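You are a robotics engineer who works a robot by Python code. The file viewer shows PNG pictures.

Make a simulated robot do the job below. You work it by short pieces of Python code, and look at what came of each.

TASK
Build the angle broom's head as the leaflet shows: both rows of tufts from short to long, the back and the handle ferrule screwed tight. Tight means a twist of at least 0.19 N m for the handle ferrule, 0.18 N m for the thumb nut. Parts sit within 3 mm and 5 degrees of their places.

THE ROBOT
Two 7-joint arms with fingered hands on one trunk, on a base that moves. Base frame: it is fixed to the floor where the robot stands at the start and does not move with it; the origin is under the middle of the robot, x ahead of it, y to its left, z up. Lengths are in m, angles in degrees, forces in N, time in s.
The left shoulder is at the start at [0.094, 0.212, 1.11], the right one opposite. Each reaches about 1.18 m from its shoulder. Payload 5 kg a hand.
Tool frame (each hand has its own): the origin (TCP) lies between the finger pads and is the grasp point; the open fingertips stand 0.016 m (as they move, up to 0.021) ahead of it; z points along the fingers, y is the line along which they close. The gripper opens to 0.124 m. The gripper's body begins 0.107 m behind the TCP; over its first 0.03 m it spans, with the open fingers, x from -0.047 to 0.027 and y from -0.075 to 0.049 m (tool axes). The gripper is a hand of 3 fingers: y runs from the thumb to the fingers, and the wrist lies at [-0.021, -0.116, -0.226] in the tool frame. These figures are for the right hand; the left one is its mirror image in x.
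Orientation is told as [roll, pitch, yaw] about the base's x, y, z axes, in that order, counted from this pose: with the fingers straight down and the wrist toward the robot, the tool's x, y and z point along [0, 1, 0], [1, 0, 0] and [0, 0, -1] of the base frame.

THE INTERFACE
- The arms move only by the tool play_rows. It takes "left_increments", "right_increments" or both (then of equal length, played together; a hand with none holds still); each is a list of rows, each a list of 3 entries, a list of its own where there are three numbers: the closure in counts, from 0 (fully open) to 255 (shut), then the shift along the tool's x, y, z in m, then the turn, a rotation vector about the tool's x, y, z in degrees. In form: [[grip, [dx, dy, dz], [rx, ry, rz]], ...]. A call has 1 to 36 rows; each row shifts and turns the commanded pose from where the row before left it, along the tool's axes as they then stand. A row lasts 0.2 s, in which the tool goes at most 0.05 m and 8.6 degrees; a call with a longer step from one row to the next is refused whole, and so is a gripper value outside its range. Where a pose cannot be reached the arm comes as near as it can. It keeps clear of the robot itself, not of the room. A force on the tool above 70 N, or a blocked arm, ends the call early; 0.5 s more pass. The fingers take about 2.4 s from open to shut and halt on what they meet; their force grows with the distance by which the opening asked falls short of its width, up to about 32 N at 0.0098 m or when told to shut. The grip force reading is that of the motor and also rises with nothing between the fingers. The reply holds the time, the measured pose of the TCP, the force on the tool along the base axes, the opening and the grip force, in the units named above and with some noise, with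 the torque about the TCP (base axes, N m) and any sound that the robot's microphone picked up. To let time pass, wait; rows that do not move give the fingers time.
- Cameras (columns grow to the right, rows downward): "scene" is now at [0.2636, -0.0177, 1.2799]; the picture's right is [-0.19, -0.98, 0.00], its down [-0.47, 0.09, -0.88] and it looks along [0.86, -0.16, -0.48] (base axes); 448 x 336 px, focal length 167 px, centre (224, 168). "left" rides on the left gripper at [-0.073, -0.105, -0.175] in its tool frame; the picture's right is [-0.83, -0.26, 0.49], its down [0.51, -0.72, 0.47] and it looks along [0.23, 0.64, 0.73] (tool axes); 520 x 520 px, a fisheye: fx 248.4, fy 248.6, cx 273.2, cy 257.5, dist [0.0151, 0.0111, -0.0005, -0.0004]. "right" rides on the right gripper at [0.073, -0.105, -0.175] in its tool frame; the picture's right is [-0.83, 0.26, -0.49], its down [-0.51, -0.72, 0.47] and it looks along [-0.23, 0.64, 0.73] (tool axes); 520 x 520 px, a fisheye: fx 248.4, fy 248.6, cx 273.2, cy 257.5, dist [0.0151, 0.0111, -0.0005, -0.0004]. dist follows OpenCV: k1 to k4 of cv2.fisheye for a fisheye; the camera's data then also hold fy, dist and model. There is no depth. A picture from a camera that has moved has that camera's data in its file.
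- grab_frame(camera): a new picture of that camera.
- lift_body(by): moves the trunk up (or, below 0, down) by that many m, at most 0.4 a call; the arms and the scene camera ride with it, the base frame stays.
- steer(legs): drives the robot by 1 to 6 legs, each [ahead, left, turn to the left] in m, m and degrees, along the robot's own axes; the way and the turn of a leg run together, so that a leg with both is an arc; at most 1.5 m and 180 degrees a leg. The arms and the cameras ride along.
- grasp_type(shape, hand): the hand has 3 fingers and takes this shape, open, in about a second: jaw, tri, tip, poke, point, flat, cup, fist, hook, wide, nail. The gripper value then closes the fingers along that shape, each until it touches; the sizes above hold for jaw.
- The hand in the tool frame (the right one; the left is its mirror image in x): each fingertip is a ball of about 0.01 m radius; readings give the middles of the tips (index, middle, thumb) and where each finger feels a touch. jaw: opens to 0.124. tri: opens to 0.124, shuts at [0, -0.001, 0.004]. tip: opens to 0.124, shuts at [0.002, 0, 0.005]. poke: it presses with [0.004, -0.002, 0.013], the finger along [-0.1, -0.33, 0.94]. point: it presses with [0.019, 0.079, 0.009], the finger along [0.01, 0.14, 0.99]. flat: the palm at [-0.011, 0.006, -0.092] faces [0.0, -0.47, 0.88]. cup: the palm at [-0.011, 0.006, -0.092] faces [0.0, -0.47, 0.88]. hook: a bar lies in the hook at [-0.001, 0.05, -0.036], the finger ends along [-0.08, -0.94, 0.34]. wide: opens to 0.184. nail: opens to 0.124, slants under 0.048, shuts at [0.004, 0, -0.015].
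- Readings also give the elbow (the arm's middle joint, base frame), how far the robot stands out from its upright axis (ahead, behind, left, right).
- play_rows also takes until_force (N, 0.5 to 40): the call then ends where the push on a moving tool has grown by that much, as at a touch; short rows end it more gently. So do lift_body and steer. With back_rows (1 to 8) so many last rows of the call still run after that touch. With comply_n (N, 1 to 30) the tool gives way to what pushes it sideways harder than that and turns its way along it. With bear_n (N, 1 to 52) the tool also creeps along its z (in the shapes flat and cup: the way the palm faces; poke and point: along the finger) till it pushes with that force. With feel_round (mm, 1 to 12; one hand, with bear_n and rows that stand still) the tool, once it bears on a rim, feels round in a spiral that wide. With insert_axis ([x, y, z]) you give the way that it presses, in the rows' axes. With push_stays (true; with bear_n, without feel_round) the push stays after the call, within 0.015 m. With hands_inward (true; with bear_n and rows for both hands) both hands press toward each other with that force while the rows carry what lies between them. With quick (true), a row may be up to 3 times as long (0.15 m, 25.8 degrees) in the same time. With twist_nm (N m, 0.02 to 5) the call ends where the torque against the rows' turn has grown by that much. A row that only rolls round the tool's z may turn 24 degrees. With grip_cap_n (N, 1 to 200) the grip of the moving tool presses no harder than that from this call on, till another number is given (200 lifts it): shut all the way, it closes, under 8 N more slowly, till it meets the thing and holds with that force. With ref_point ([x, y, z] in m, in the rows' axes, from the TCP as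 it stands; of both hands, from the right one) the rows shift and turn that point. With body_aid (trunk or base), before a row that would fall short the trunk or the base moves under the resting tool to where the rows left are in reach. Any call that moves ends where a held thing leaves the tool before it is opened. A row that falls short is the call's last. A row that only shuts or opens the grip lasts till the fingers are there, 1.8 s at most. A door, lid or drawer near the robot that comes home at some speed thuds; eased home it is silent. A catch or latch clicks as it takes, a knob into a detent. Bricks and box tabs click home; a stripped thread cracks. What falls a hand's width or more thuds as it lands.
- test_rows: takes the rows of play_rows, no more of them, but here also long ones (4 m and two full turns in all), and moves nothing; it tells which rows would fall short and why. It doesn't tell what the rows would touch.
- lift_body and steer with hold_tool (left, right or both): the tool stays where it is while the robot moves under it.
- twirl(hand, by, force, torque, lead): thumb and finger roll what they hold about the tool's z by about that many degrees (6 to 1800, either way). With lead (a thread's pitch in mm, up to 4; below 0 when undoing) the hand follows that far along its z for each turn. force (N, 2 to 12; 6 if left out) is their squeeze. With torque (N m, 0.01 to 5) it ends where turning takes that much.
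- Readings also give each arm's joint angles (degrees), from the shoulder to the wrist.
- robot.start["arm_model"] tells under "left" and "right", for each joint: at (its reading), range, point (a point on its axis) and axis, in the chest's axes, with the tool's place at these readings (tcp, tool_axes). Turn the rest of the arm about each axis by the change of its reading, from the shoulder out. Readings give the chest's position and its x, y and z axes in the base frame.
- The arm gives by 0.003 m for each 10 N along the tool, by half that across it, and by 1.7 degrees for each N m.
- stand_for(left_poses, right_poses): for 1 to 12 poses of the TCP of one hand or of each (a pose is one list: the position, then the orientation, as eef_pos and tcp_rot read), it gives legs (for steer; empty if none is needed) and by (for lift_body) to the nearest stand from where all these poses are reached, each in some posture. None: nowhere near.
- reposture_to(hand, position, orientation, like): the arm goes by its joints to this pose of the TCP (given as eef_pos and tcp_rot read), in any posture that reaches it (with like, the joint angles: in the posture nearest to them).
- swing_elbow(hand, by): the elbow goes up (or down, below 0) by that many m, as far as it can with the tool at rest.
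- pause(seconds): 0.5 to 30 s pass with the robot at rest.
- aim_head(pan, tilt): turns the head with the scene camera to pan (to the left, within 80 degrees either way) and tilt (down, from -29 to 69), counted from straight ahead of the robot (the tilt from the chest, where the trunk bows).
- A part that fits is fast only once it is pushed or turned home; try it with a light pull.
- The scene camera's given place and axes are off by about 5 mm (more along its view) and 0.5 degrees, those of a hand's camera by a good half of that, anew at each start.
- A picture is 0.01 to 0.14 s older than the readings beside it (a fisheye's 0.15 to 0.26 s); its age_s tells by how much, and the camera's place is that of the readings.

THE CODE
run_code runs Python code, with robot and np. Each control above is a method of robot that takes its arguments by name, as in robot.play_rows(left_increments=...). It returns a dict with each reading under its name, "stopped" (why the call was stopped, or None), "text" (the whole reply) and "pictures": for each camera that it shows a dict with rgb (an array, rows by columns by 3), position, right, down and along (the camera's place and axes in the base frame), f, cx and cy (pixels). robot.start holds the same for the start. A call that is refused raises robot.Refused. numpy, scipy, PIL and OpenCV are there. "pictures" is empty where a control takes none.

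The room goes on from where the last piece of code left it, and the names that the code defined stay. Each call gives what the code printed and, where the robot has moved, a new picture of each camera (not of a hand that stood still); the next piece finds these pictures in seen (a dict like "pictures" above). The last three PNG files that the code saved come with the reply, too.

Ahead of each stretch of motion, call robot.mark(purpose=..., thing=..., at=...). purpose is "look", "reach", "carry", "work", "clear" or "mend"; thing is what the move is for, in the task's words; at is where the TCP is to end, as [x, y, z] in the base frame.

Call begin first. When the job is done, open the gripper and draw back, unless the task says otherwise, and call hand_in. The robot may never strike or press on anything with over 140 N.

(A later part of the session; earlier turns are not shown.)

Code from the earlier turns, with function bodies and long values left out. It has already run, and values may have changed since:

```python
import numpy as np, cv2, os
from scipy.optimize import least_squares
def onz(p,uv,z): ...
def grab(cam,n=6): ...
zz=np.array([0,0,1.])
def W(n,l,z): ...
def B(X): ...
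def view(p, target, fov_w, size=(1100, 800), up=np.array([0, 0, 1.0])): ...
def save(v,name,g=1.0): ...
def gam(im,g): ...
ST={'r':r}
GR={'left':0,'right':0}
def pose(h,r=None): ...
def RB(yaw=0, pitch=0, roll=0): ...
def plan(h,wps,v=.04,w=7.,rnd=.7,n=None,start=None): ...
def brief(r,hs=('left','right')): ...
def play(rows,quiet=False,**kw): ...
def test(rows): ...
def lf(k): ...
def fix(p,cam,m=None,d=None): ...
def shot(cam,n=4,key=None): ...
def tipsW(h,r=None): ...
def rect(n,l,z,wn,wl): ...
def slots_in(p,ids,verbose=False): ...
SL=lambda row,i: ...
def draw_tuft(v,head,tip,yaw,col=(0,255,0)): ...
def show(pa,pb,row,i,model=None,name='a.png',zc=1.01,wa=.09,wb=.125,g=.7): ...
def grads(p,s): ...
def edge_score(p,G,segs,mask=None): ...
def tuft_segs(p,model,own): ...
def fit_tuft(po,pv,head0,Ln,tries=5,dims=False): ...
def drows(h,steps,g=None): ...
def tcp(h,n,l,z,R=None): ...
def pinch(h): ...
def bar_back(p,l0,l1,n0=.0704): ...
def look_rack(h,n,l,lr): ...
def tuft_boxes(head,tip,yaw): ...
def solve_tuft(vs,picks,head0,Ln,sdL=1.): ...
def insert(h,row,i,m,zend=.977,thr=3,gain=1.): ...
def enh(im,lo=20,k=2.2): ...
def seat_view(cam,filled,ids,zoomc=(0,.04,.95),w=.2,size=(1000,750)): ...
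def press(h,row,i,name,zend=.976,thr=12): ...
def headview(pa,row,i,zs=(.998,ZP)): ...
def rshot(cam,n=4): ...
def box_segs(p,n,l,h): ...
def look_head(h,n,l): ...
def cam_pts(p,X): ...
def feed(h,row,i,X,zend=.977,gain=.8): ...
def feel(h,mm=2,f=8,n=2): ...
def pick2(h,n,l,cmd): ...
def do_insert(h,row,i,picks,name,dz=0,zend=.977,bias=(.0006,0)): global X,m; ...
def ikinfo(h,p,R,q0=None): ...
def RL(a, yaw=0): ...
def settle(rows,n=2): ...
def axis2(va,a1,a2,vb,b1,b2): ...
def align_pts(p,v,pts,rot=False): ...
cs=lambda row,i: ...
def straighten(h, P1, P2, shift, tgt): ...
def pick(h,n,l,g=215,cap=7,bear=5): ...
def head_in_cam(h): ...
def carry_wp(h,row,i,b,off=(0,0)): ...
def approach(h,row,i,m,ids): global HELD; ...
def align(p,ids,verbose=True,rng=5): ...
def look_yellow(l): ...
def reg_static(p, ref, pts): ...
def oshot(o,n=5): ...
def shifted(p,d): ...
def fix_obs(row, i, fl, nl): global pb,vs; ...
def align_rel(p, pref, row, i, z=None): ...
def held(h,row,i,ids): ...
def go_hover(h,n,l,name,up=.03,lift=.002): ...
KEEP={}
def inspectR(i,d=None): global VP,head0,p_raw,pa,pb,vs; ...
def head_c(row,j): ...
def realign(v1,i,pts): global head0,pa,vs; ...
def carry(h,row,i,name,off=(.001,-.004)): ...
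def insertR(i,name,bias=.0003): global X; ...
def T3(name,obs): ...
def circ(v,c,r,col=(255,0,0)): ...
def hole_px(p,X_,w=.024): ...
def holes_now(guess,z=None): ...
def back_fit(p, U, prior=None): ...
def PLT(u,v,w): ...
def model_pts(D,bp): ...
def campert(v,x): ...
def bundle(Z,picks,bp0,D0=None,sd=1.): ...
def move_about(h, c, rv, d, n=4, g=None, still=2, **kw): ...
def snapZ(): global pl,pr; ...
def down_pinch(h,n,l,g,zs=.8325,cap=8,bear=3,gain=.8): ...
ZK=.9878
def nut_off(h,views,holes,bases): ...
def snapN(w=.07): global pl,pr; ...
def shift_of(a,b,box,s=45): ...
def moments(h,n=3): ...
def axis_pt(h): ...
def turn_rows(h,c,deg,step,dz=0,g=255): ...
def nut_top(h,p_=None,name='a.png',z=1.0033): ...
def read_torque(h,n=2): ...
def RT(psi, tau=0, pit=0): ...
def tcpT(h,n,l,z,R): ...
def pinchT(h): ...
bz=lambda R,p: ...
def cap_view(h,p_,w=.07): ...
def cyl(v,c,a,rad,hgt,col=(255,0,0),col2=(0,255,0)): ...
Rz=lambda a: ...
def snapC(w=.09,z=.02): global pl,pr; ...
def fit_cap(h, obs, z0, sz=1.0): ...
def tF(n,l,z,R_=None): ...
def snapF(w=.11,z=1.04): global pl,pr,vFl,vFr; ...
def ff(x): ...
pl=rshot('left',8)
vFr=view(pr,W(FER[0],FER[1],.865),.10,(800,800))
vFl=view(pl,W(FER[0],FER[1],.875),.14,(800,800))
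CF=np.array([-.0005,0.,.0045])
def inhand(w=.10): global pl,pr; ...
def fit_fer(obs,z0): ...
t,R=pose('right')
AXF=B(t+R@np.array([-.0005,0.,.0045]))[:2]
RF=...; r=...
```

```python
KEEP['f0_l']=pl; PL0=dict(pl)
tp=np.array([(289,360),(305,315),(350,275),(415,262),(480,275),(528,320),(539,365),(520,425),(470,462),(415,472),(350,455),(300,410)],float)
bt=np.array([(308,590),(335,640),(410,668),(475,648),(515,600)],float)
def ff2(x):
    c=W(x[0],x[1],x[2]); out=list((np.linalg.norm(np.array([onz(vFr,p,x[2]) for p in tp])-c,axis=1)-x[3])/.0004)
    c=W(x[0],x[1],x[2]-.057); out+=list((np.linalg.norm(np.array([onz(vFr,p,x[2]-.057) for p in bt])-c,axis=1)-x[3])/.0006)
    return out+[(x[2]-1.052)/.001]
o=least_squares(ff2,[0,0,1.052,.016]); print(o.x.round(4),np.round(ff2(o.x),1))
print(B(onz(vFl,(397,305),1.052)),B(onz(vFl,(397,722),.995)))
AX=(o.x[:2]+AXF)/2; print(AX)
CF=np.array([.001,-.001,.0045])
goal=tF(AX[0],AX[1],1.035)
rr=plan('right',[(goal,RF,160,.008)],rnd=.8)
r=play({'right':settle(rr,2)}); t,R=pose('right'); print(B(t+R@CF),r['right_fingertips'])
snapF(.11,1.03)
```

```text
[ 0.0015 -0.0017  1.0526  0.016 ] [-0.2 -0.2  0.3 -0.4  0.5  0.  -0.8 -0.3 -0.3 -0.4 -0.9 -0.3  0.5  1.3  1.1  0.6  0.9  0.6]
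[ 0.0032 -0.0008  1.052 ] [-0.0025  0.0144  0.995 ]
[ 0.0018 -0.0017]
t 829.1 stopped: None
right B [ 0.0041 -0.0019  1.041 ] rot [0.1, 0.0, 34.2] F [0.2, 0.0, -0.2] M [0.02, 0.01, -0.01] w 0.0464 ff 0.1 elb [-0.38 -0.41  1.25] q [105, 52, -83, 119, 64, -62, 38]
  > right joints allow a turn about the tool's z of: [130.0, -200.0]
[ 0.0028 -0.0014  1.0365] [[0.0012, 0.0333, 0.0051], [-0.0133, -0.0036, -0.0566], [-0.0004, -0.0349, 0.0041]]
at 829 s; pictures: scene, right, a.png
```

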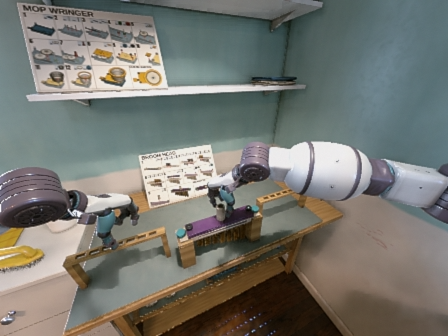

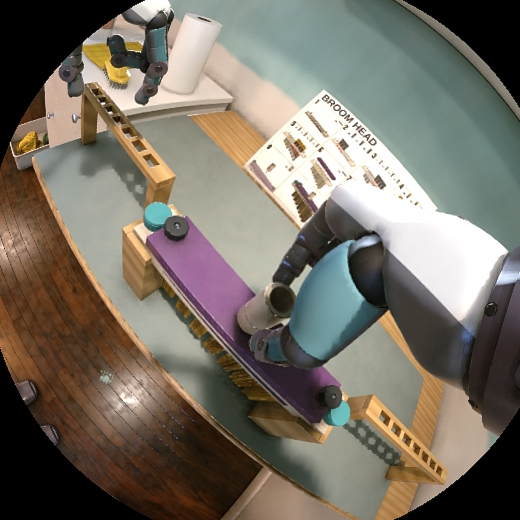

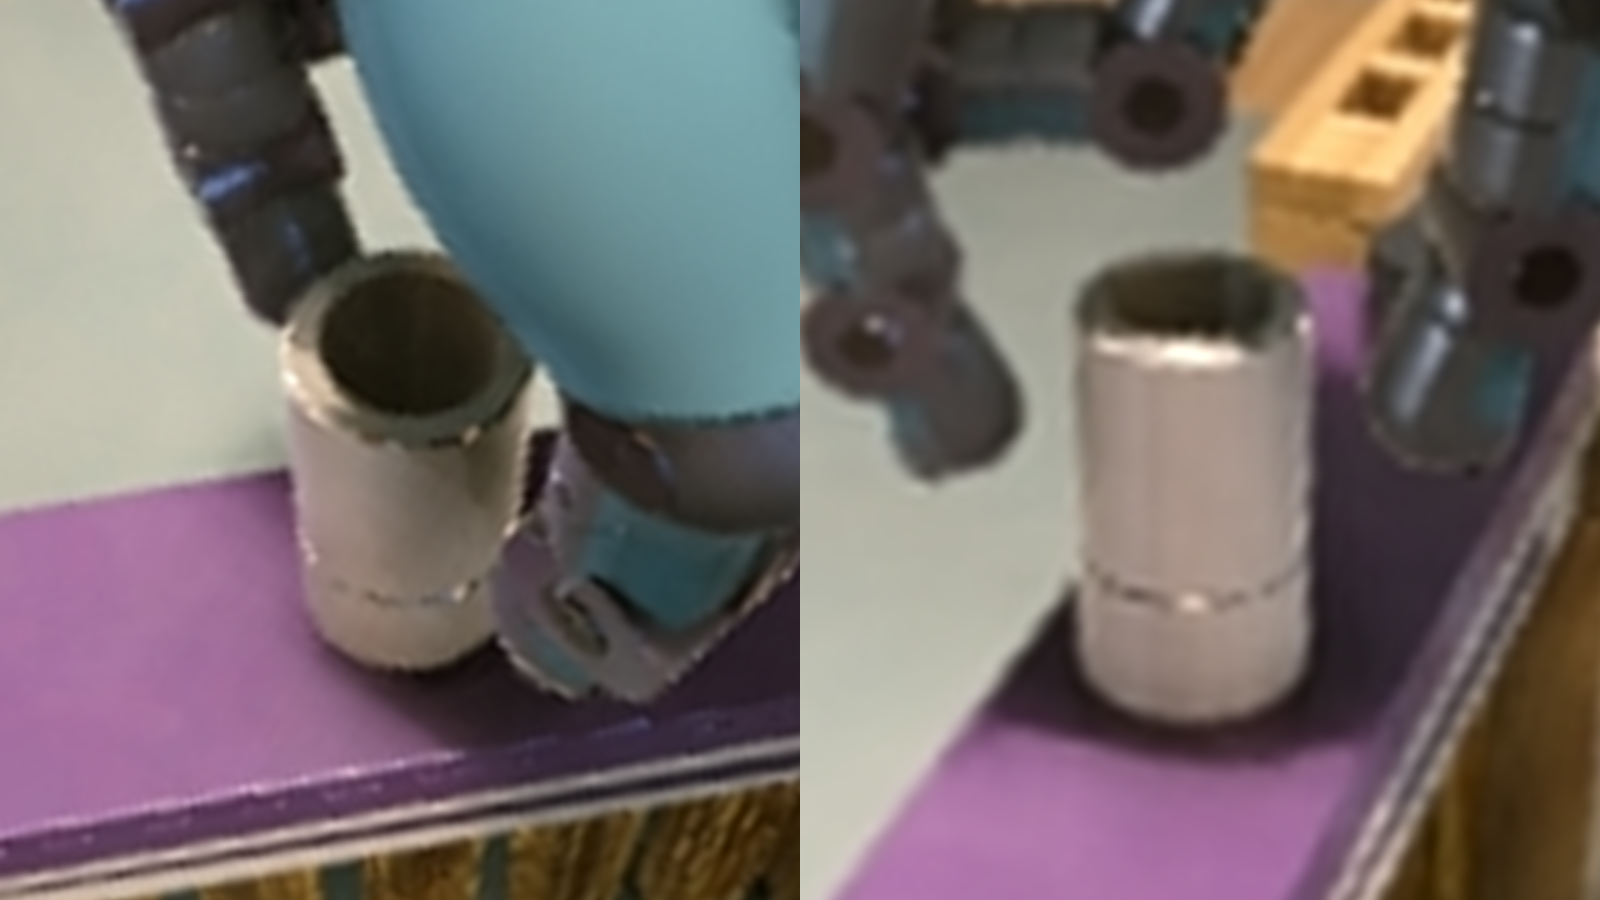

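```python
KEEP['f1_l']=pl; V0=dict(vFl)
robot.mark(purpose='work',thing='handle ferrule',at=(pose('right')[0]-.005*zz).tolist())
r=robot.twirl(hand='right',by=720,force=6,torque=.1,lead=1.3); ST['r']=r
brief(r,('right',)); t,R=pose('right'); print(B(t+R@CF),r['right_fingertips'])
snapF(.11,1.03)
save(np.hstack([V0['rgb'],vFl['rgb']]),'b.png',1)
```

```text
t 869.7 stopped: None
right B [ 0.0022 -0.0032  1.0383] rot [0.1, 0.0, 34.2] F [-0.7, 0.5, 0.4] M [0.0, 0.0, 0.02] w 0.0288 ff 0.1 elb [-0.38 -0.41  1.24] q [104, 52, -83, 120, 64, -62, 38]
  > fingers rolled: 719.0
  > strokes: 19
[ 0.0009 -0.0027  1.0338] [[0.01, 0.0246, 0.0052], [-0.012, -0.0037, -0.0616], [-0.0094, -0.0279, 0.0038]]
at 870 s; pictures: scene, right, a.png, b.png
```

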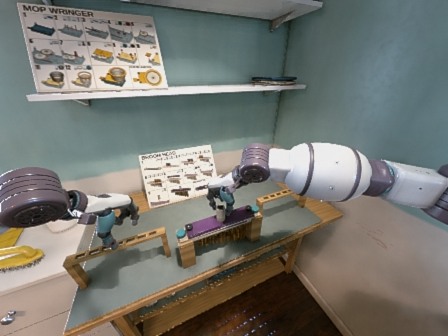

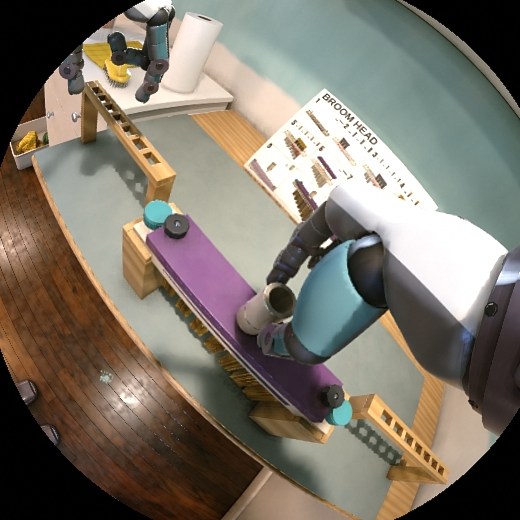

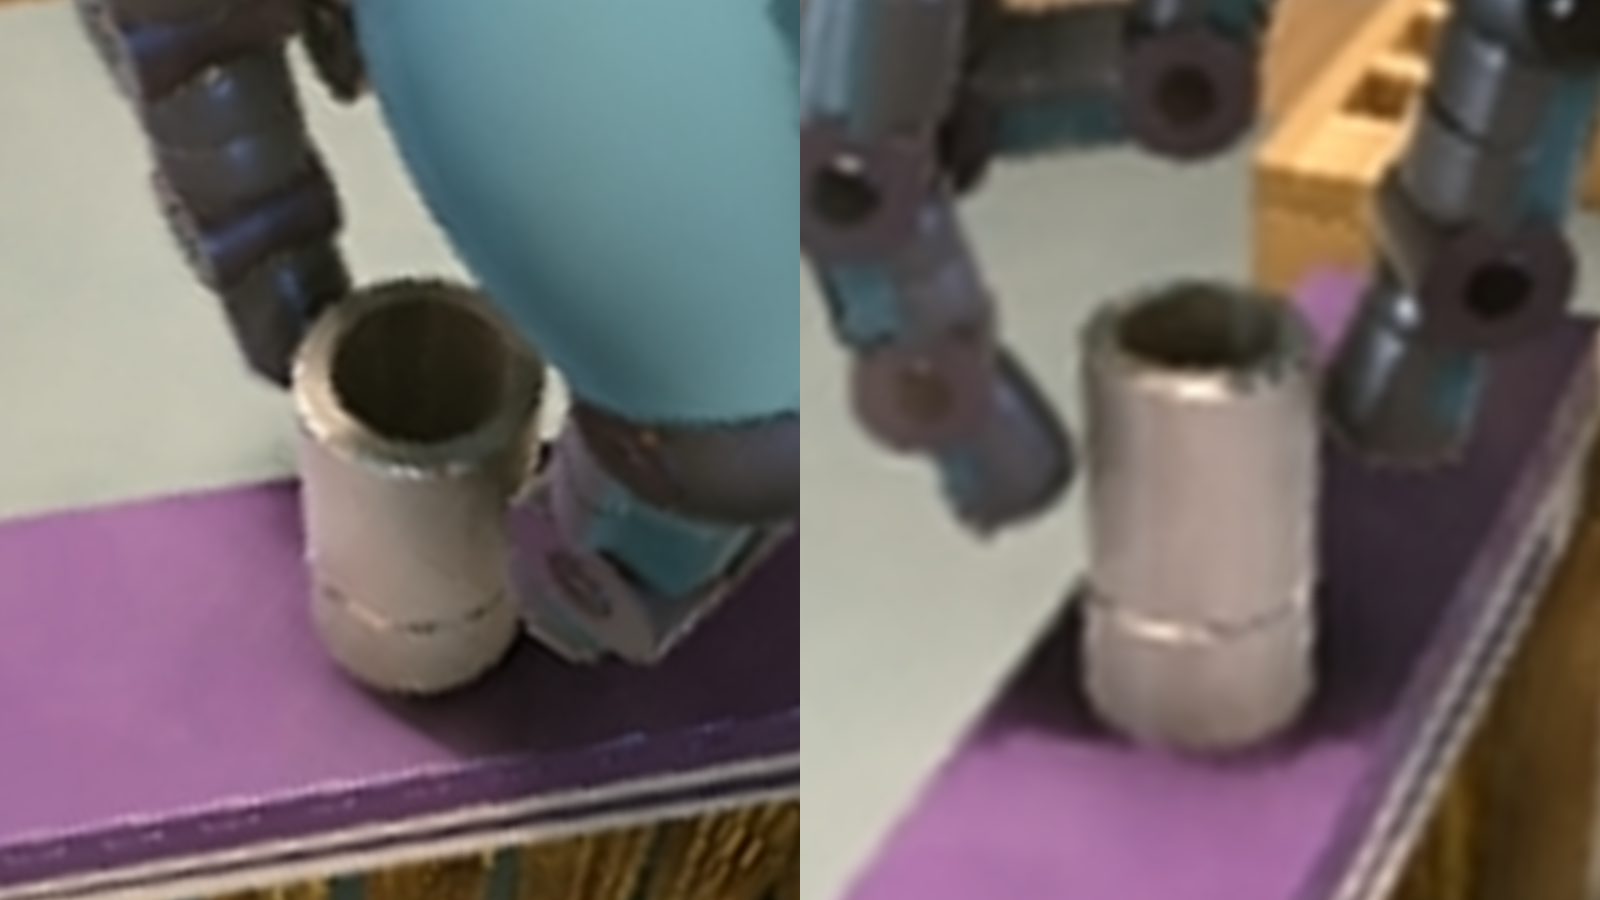

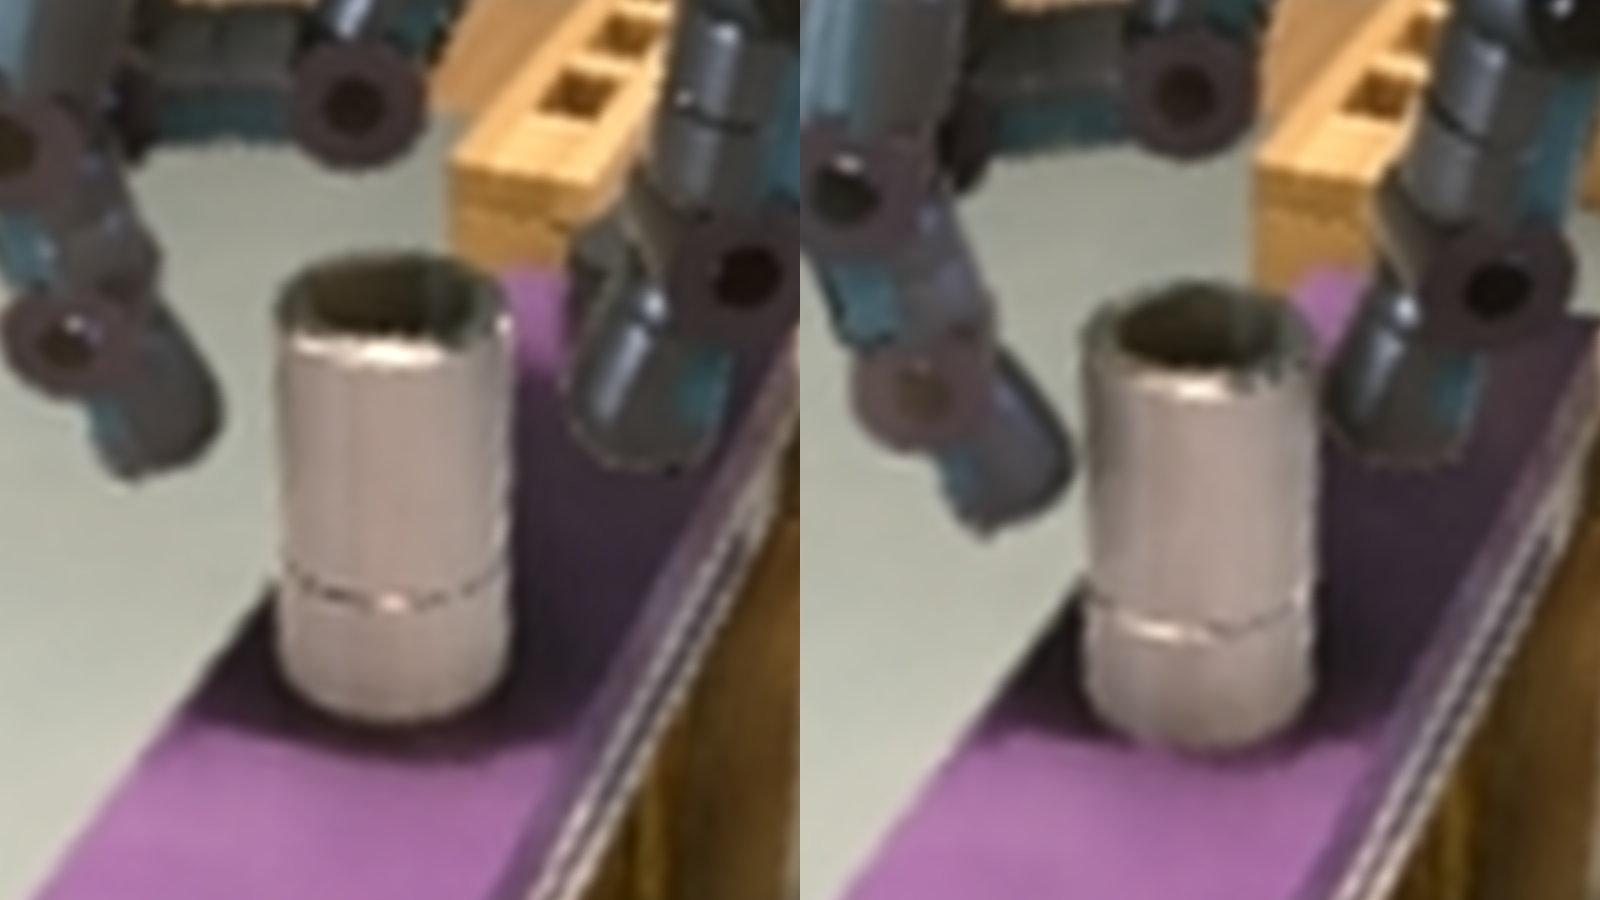

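```python
V1=dict(vFl)
r=robot.twirl(hand='right',by=720,force=6,torque=.1,lead=2.0); ST['r']=r
brief(r,('right',)); t,R=pose('right'); print(B(t+R@CF),r['right_fingertips'])
snapF(.11,1.03)
save(np.hstack([V1['rgb'],vFl['rgb']]),'b.png',1)
```

```text
t 904.7 stopped: the twist at the wrist rose to the torque asked for
right B [ 0.0029 -0.0016  1.036 ] rot [0.7, 0.1, 7.1] F [0.1, -0.1, -0.2] M [0.01, -0.03, -0.01] w 0.0351 ff 0.1 elb [-0.35 -0.39  1.23] q [102, 48, -81, 123, 51, -80, 69]
  > fingers rolled: 330.0
  > strokes: 10
  > stopped: the twist at the wrist rose to the torque asked for
[ 0.002  -0.0004  1.0315] [[0.002, 0.0271, 0.0049], [-0.0122, -0.0048, -0.0563], [-0.0001, -0.0278, 0.0033]]
at 905 s; pictures: scene, right, a.png, b.png
```

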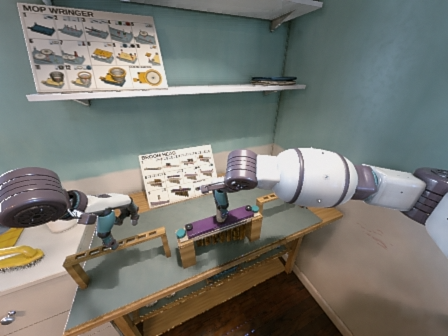

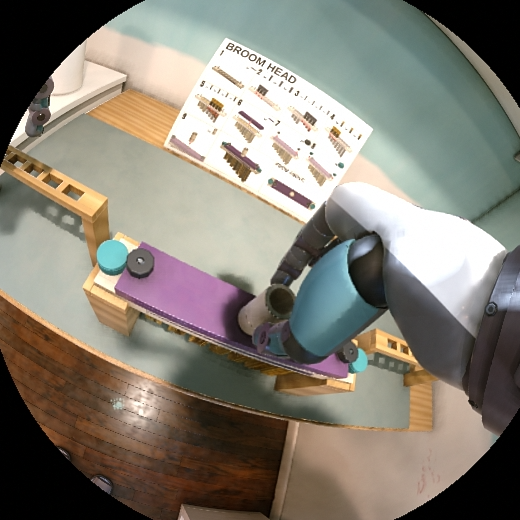

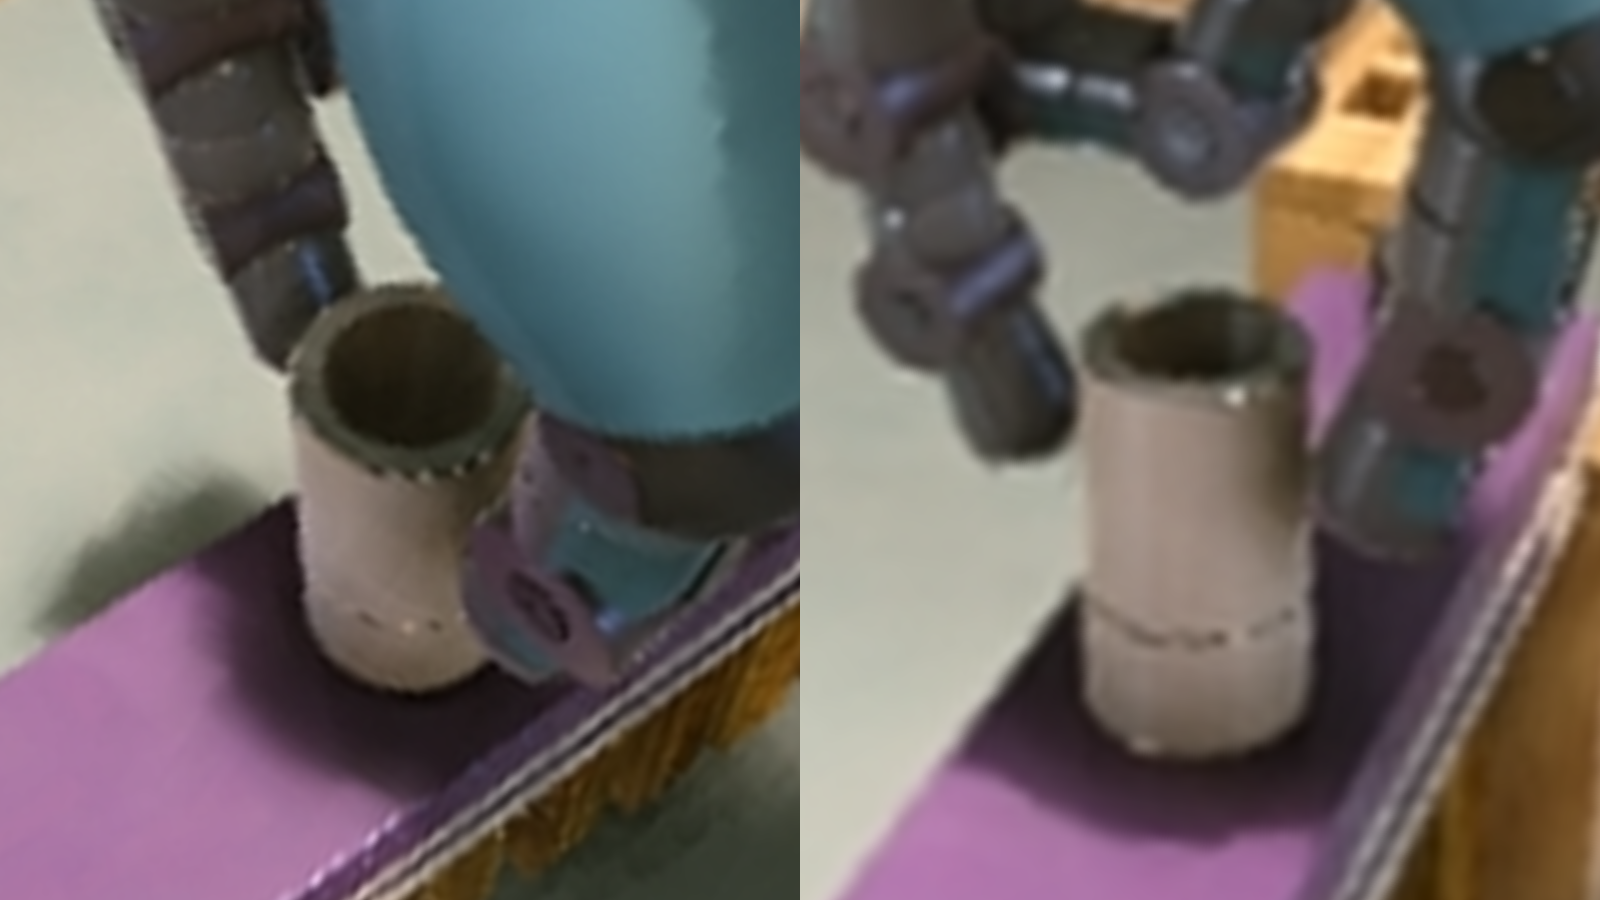

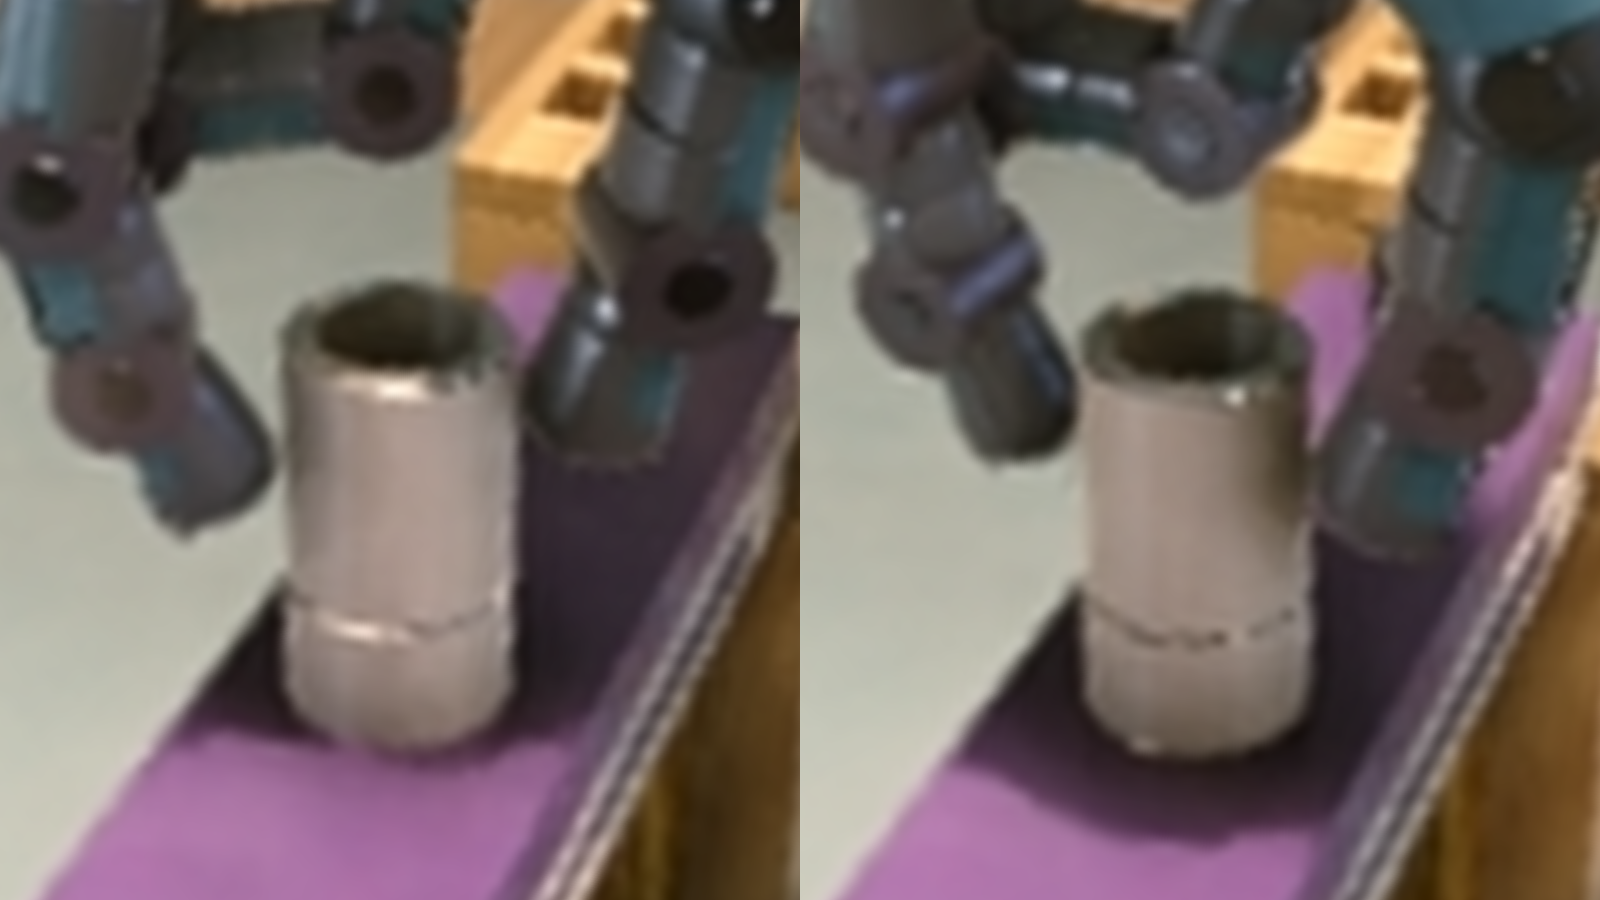

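```python
v=dict(vFl); print('foot front edge height check',B(onz(vFl,(397,759),ZK)), 'expected radius .016 from', B(onz(V0,(399,749),ZK)))
r=play({'right':[[255,[0,0,0],[0,0,0]]]*3},grip_cap_n=22)
print(r['right_fingertips']); m0=read_torque('right',1)
c=axis_pt('right'); print('axis',B(c))
robot.mark(purpose='work',thing='handle ferrule',at=pose('right')[0].tolist())
r=play({'right':turn_rows('right',c,30,2.5)},twist_nm=.28)
m1=read_torque('right',2); print(ST['r']['right_fingertips'],ST['r'].get('right_touch'))
```

```text
foot front edge height check [-0.0022  0.0135  0.9878] expected radius .016 from [-0.0016  0.0112  0.9878]
t 906.4 stopped: None
right B [ 0.0027 -0.0019  1.0358] rot [0.7, 0.1, 7.1] F [-2.2, -0.4, -0.7] M [0.04, 0.02, -0.02] w 0.0254 ff 18.3 elb [-0.35 -0.39  1.23] q [102, 48, -81, 123, 51, -80, 69]
  > right_touch: [[0.0012, 0.0163, 0.0056], -, [0.0009, -0.0151, 0.0035]]
  > right joints allow a turn about the tool's z of: [100.0, -230.0]
[[0.0034, 0.0218, 0.0052], [-0.012, -0.0046, -0.0688], [-0.0003, -0.023, 0.0038]]
torque about the axis [np.float64(-0.002)] -0.002 F [-1.07 -0.55 -0.15]
axis [ 0.0023 -0.0005  1.0313]
t 911.5 stopped: stopped in row 10 (right hand): the torque grew by the amount asked; the commanded pose is now the measured one
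right B [ 0.0012 -0.0038  1.0355] rot [0.5, -0.1, -14.5] F [-1.2, -4.5, -0.1] M [-0.01, 0.0, 0.3] w 0.0236 ff 22.0 elb [-0.32 -0.36  1.22] q [102, 43, -81, 123, 47, -96, 90]
  > right_touch: [[0.0019, 0.0158, 0.0055], -, [0.0008, -0.016, 0.0029]]
  > right joints allow a turn about the tool's z of: [80.0, -250.0]
  > stopped in row 10 (right hand): the torque grew by the amount asked; the commanded pose is now the measured one
torque about the axis [np.float64(0.297), np.float64(0.248)] 0.272 F [-1.62 -4.74  0.39]
[[0.0017, 0.0217, 0.0048], [-0.0117, -0.0028, -0.0713], [-0.0007, -0.0234, 0.0033]] [[0.0013, 0.0152, 0.0051], None, [0.0015, -0.0157, 0.0032]]
at 913 s; pictures: scene, right
```

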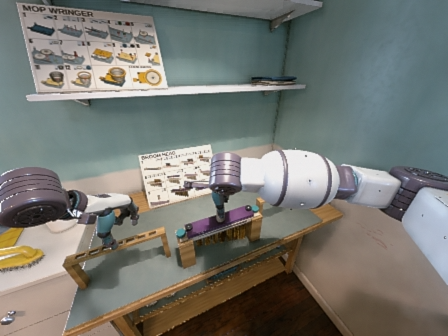

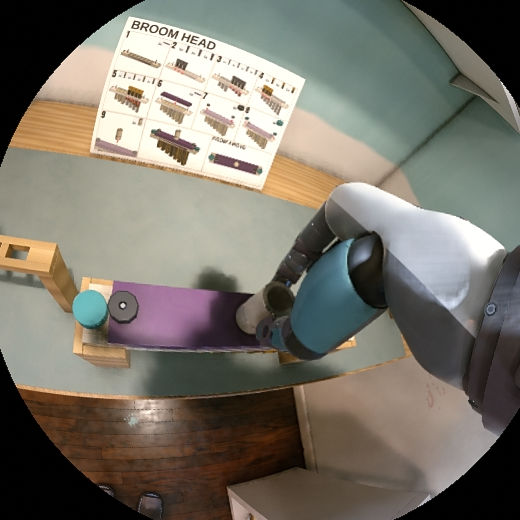

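```python
m2=read_torque('right',2)
if m2>.23:
    t,R=pose('right'); Rr=RB(20); gr=tcpT('right',-.10,-.27,1.12,Rr); Rl=RB(-35); gl=tcpT('left',-.08,.33,1.11,Rl)
    robot.mark(purpose='clear',thing='handle ferrule',at=gr.tolist())
    r=play({'right':[[140,[0,0,0],[0,0,0]]]},quiet=True); print(r['right_grip_width'],r.get('right_touch'),r['right_wrist_force'],[l for l in r['text'].split('\n') if 'heard' in l])
    if r['right_grip_width']>.045:
        t,R=pose('right')
        rr=plan('right',[(t+.07*zz,None,120,.02),(gr,Rr,0,.035)],w=6)
        rl=plan('left',[(gl,Rl,0,.02)],n=len(rr),rnd=1.5)
        test({'left':rl,'right':rr})
        r=play({'left':settle(rl,2),'right':settle(rr,2)})
        pl=rshot('left',10); pr=rshot('right',10)
        a_=view(pl,W(0,0,.97),.40,(1400,800)); b_=view(pr,W(0,0,.97),.40,(1400,800))
        save(gam(a_['rgb'],.8),'a.png',1); save(gam(b_['rgb'],.8),'b.png',1)
```

```text
torque about the axis [np.float64(0.297), np.float64(0.337)] 0.317 F [-1.72 -5.53  1.01]
0.0548 None [-0.2, 0.6, -0.9] []
every row is in reach
left fingertips at the last pose, as now bent (base frame): [[0.71, -0.026, 1.109], [0.671, 0.003, 1.171], [0.63, 0.007, 1.111]]
right fingertips at the last pose, as now bent (base frame): [[0.811, -0.579, 1.119], [0.782, -0.612, 1.181], [0.745, -0.62, 1.12]]
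t 919.1 stopped: None
left B [-0.0795  0.3301  1.1143] rot [0.2, 0.1, -22.3] F [-0.1, -0.2, -1.0] M [0.0, 0.02, -0.01] w 0.116 ff 0.0 elb [-0.28  0.84  1.29] q [112, 76, -80, 142, 71, -70, 47]
right B [-0.0994 -0.269   1.1252] rot [-0.1, -0.1, 32.2] F [0.7, 0.5, -1.1] M [0.03, 0.0, 0.0] w 0.117 ff 0.1 elb [-0.61 -0.47  1.28] q [101, 81, -69, 118, 90, -62, 4]
  > left joints allow a turn about the tool's z of: [220.0, -10.0]
  > right joints allow a turn about the tool's z of: [160.0, -180.0]
at 921 s; pictures: scene, right, left, a.png, b.png
```

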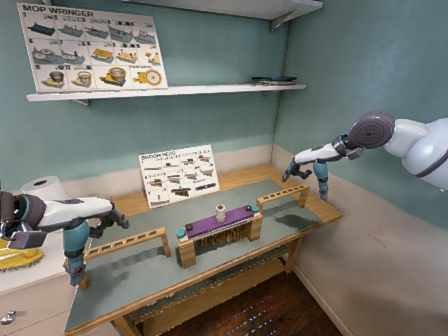

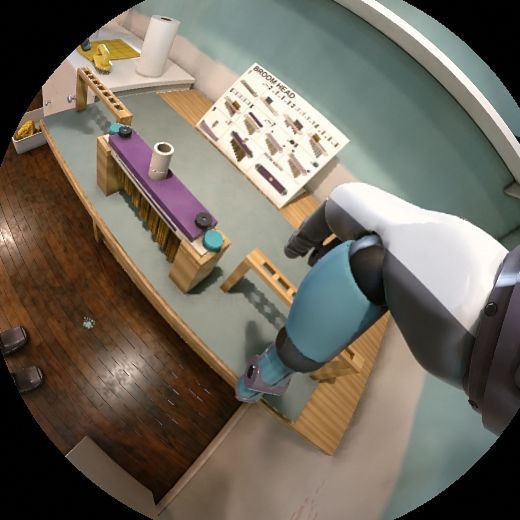

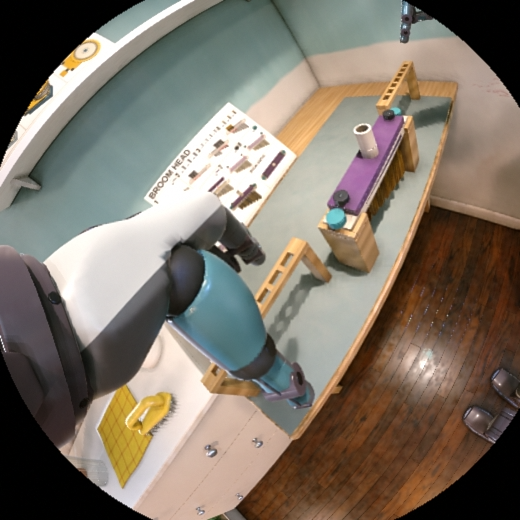

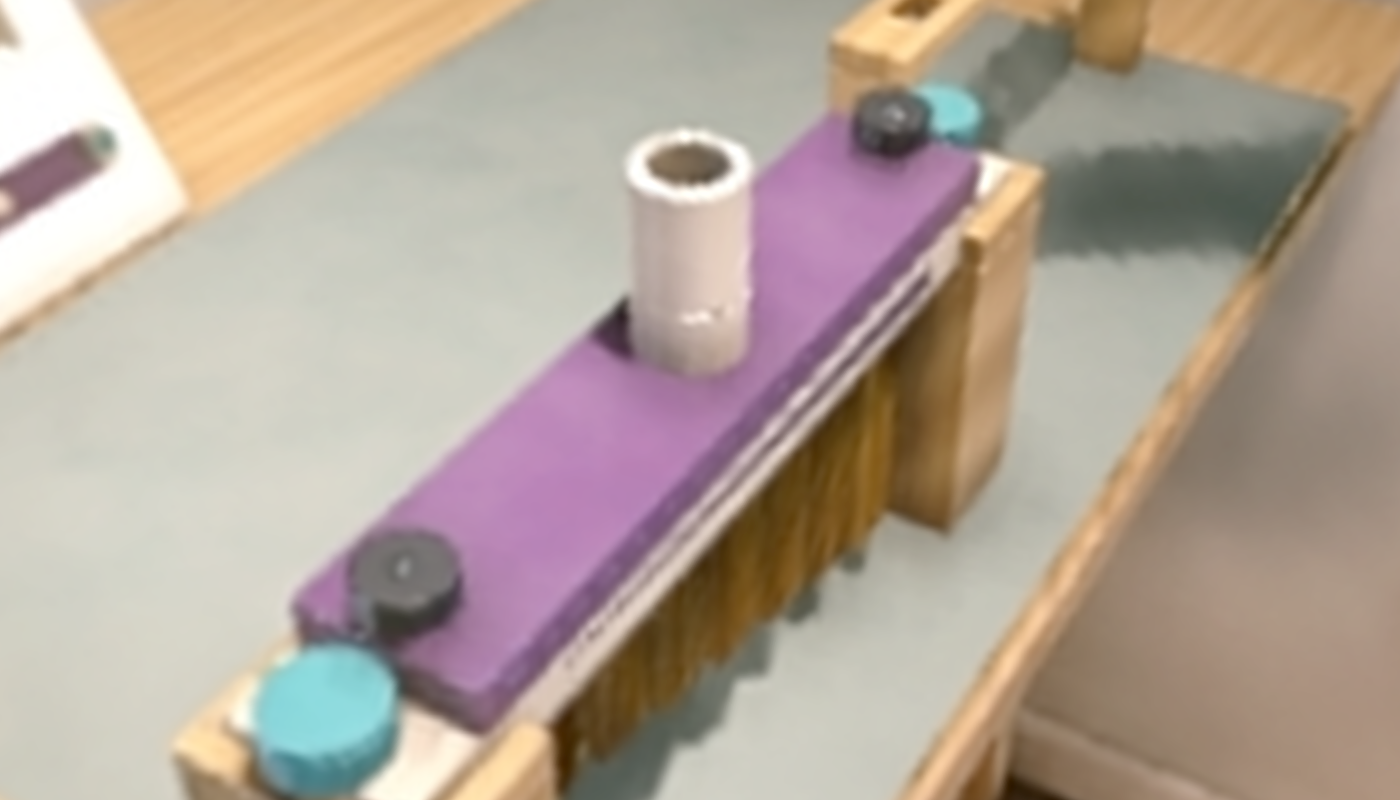

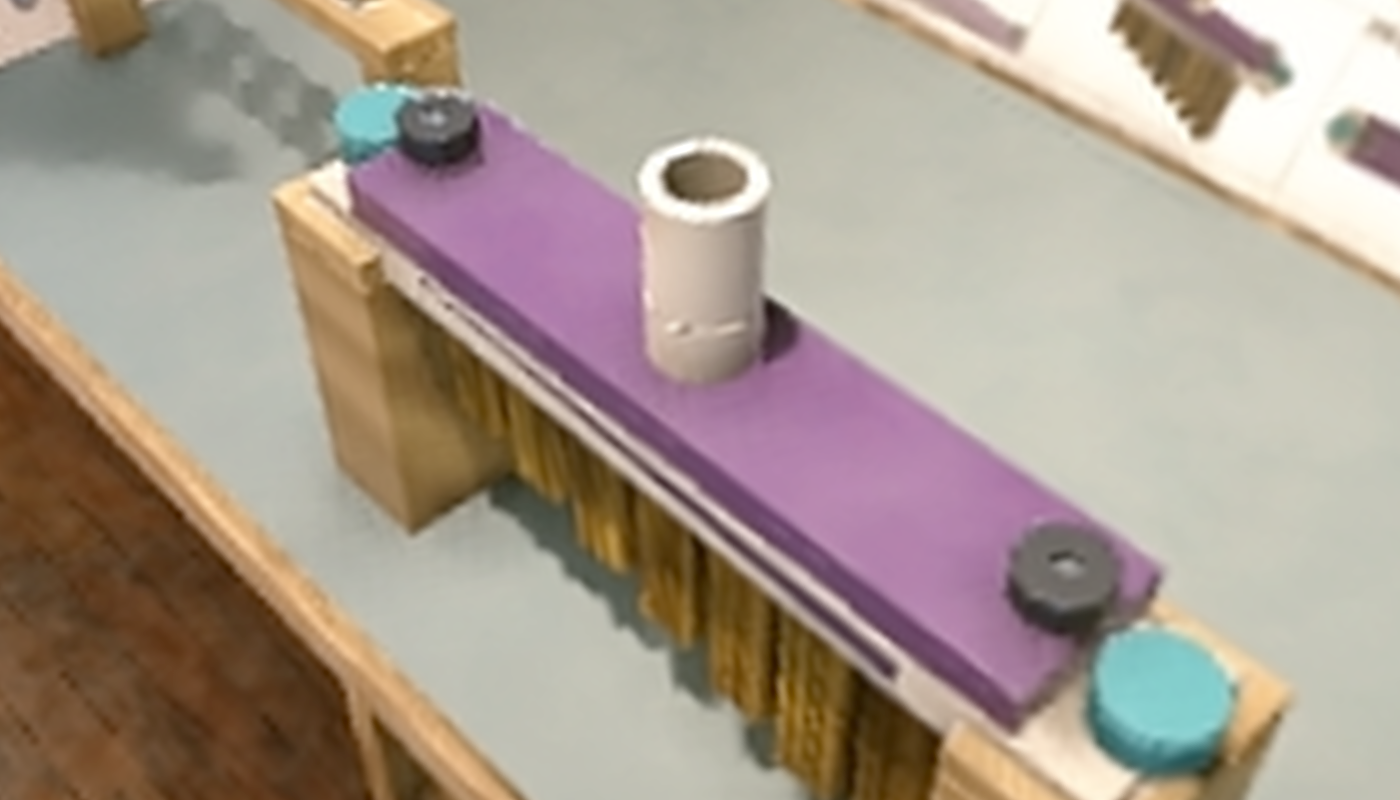

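```python
T3('ferrule top',[(a_,(689,164)),(b_,(705,177))])
T3('left cap top',[(a_,(326,700)),(b_,(380,117))]); T3('right cap top',[(a_,(940,108)),(b_,(1161,688))])
T3('left nut top',[(a_,(404,568)),(b_,(437,116))]); T3('right nut top',[(a_,(892,113)),(b_,(1063,562))])
ps=grab('scene',12)
try: ps=fix(ps,'scene')
except Exception as e: print('fix',e)
v=view(ps,W(0,0,.94),.50,(1400,800)); save(gam(v['rgb'],.7),'a.png',1)
v=view(pr,W(0,0,.93),.50,(1400,1000)); save(gam(v['rgb'],.7),'b.png',1)
v=view(ps,W(.1,0,.88),1.5,(1500,800)); save(gam(v['rgb'],.8),'c.png',1)
```

```text
ferrule top [   2.7    0.7 1047.8] [[0.8, 1.0], [0.7, -1.1]]
left cap top [  2.1 153.2 989. ] [[3.0, 3.2], [1.8, -2.4]]
right cap top [  -0.1 -153.8  989.2] [[0.9, 1.0], [1.2, -1.6]]
left nut top [   3.6  122.3 1003.9] [[1.0, 1.1], [0.7, -0.9]]
right nut top [   2.5 -121.  1002.9] [[0.5, 0.5], [0.6, -0.8]]
at 923 s; pictures: a.png, b.png, c.png
```

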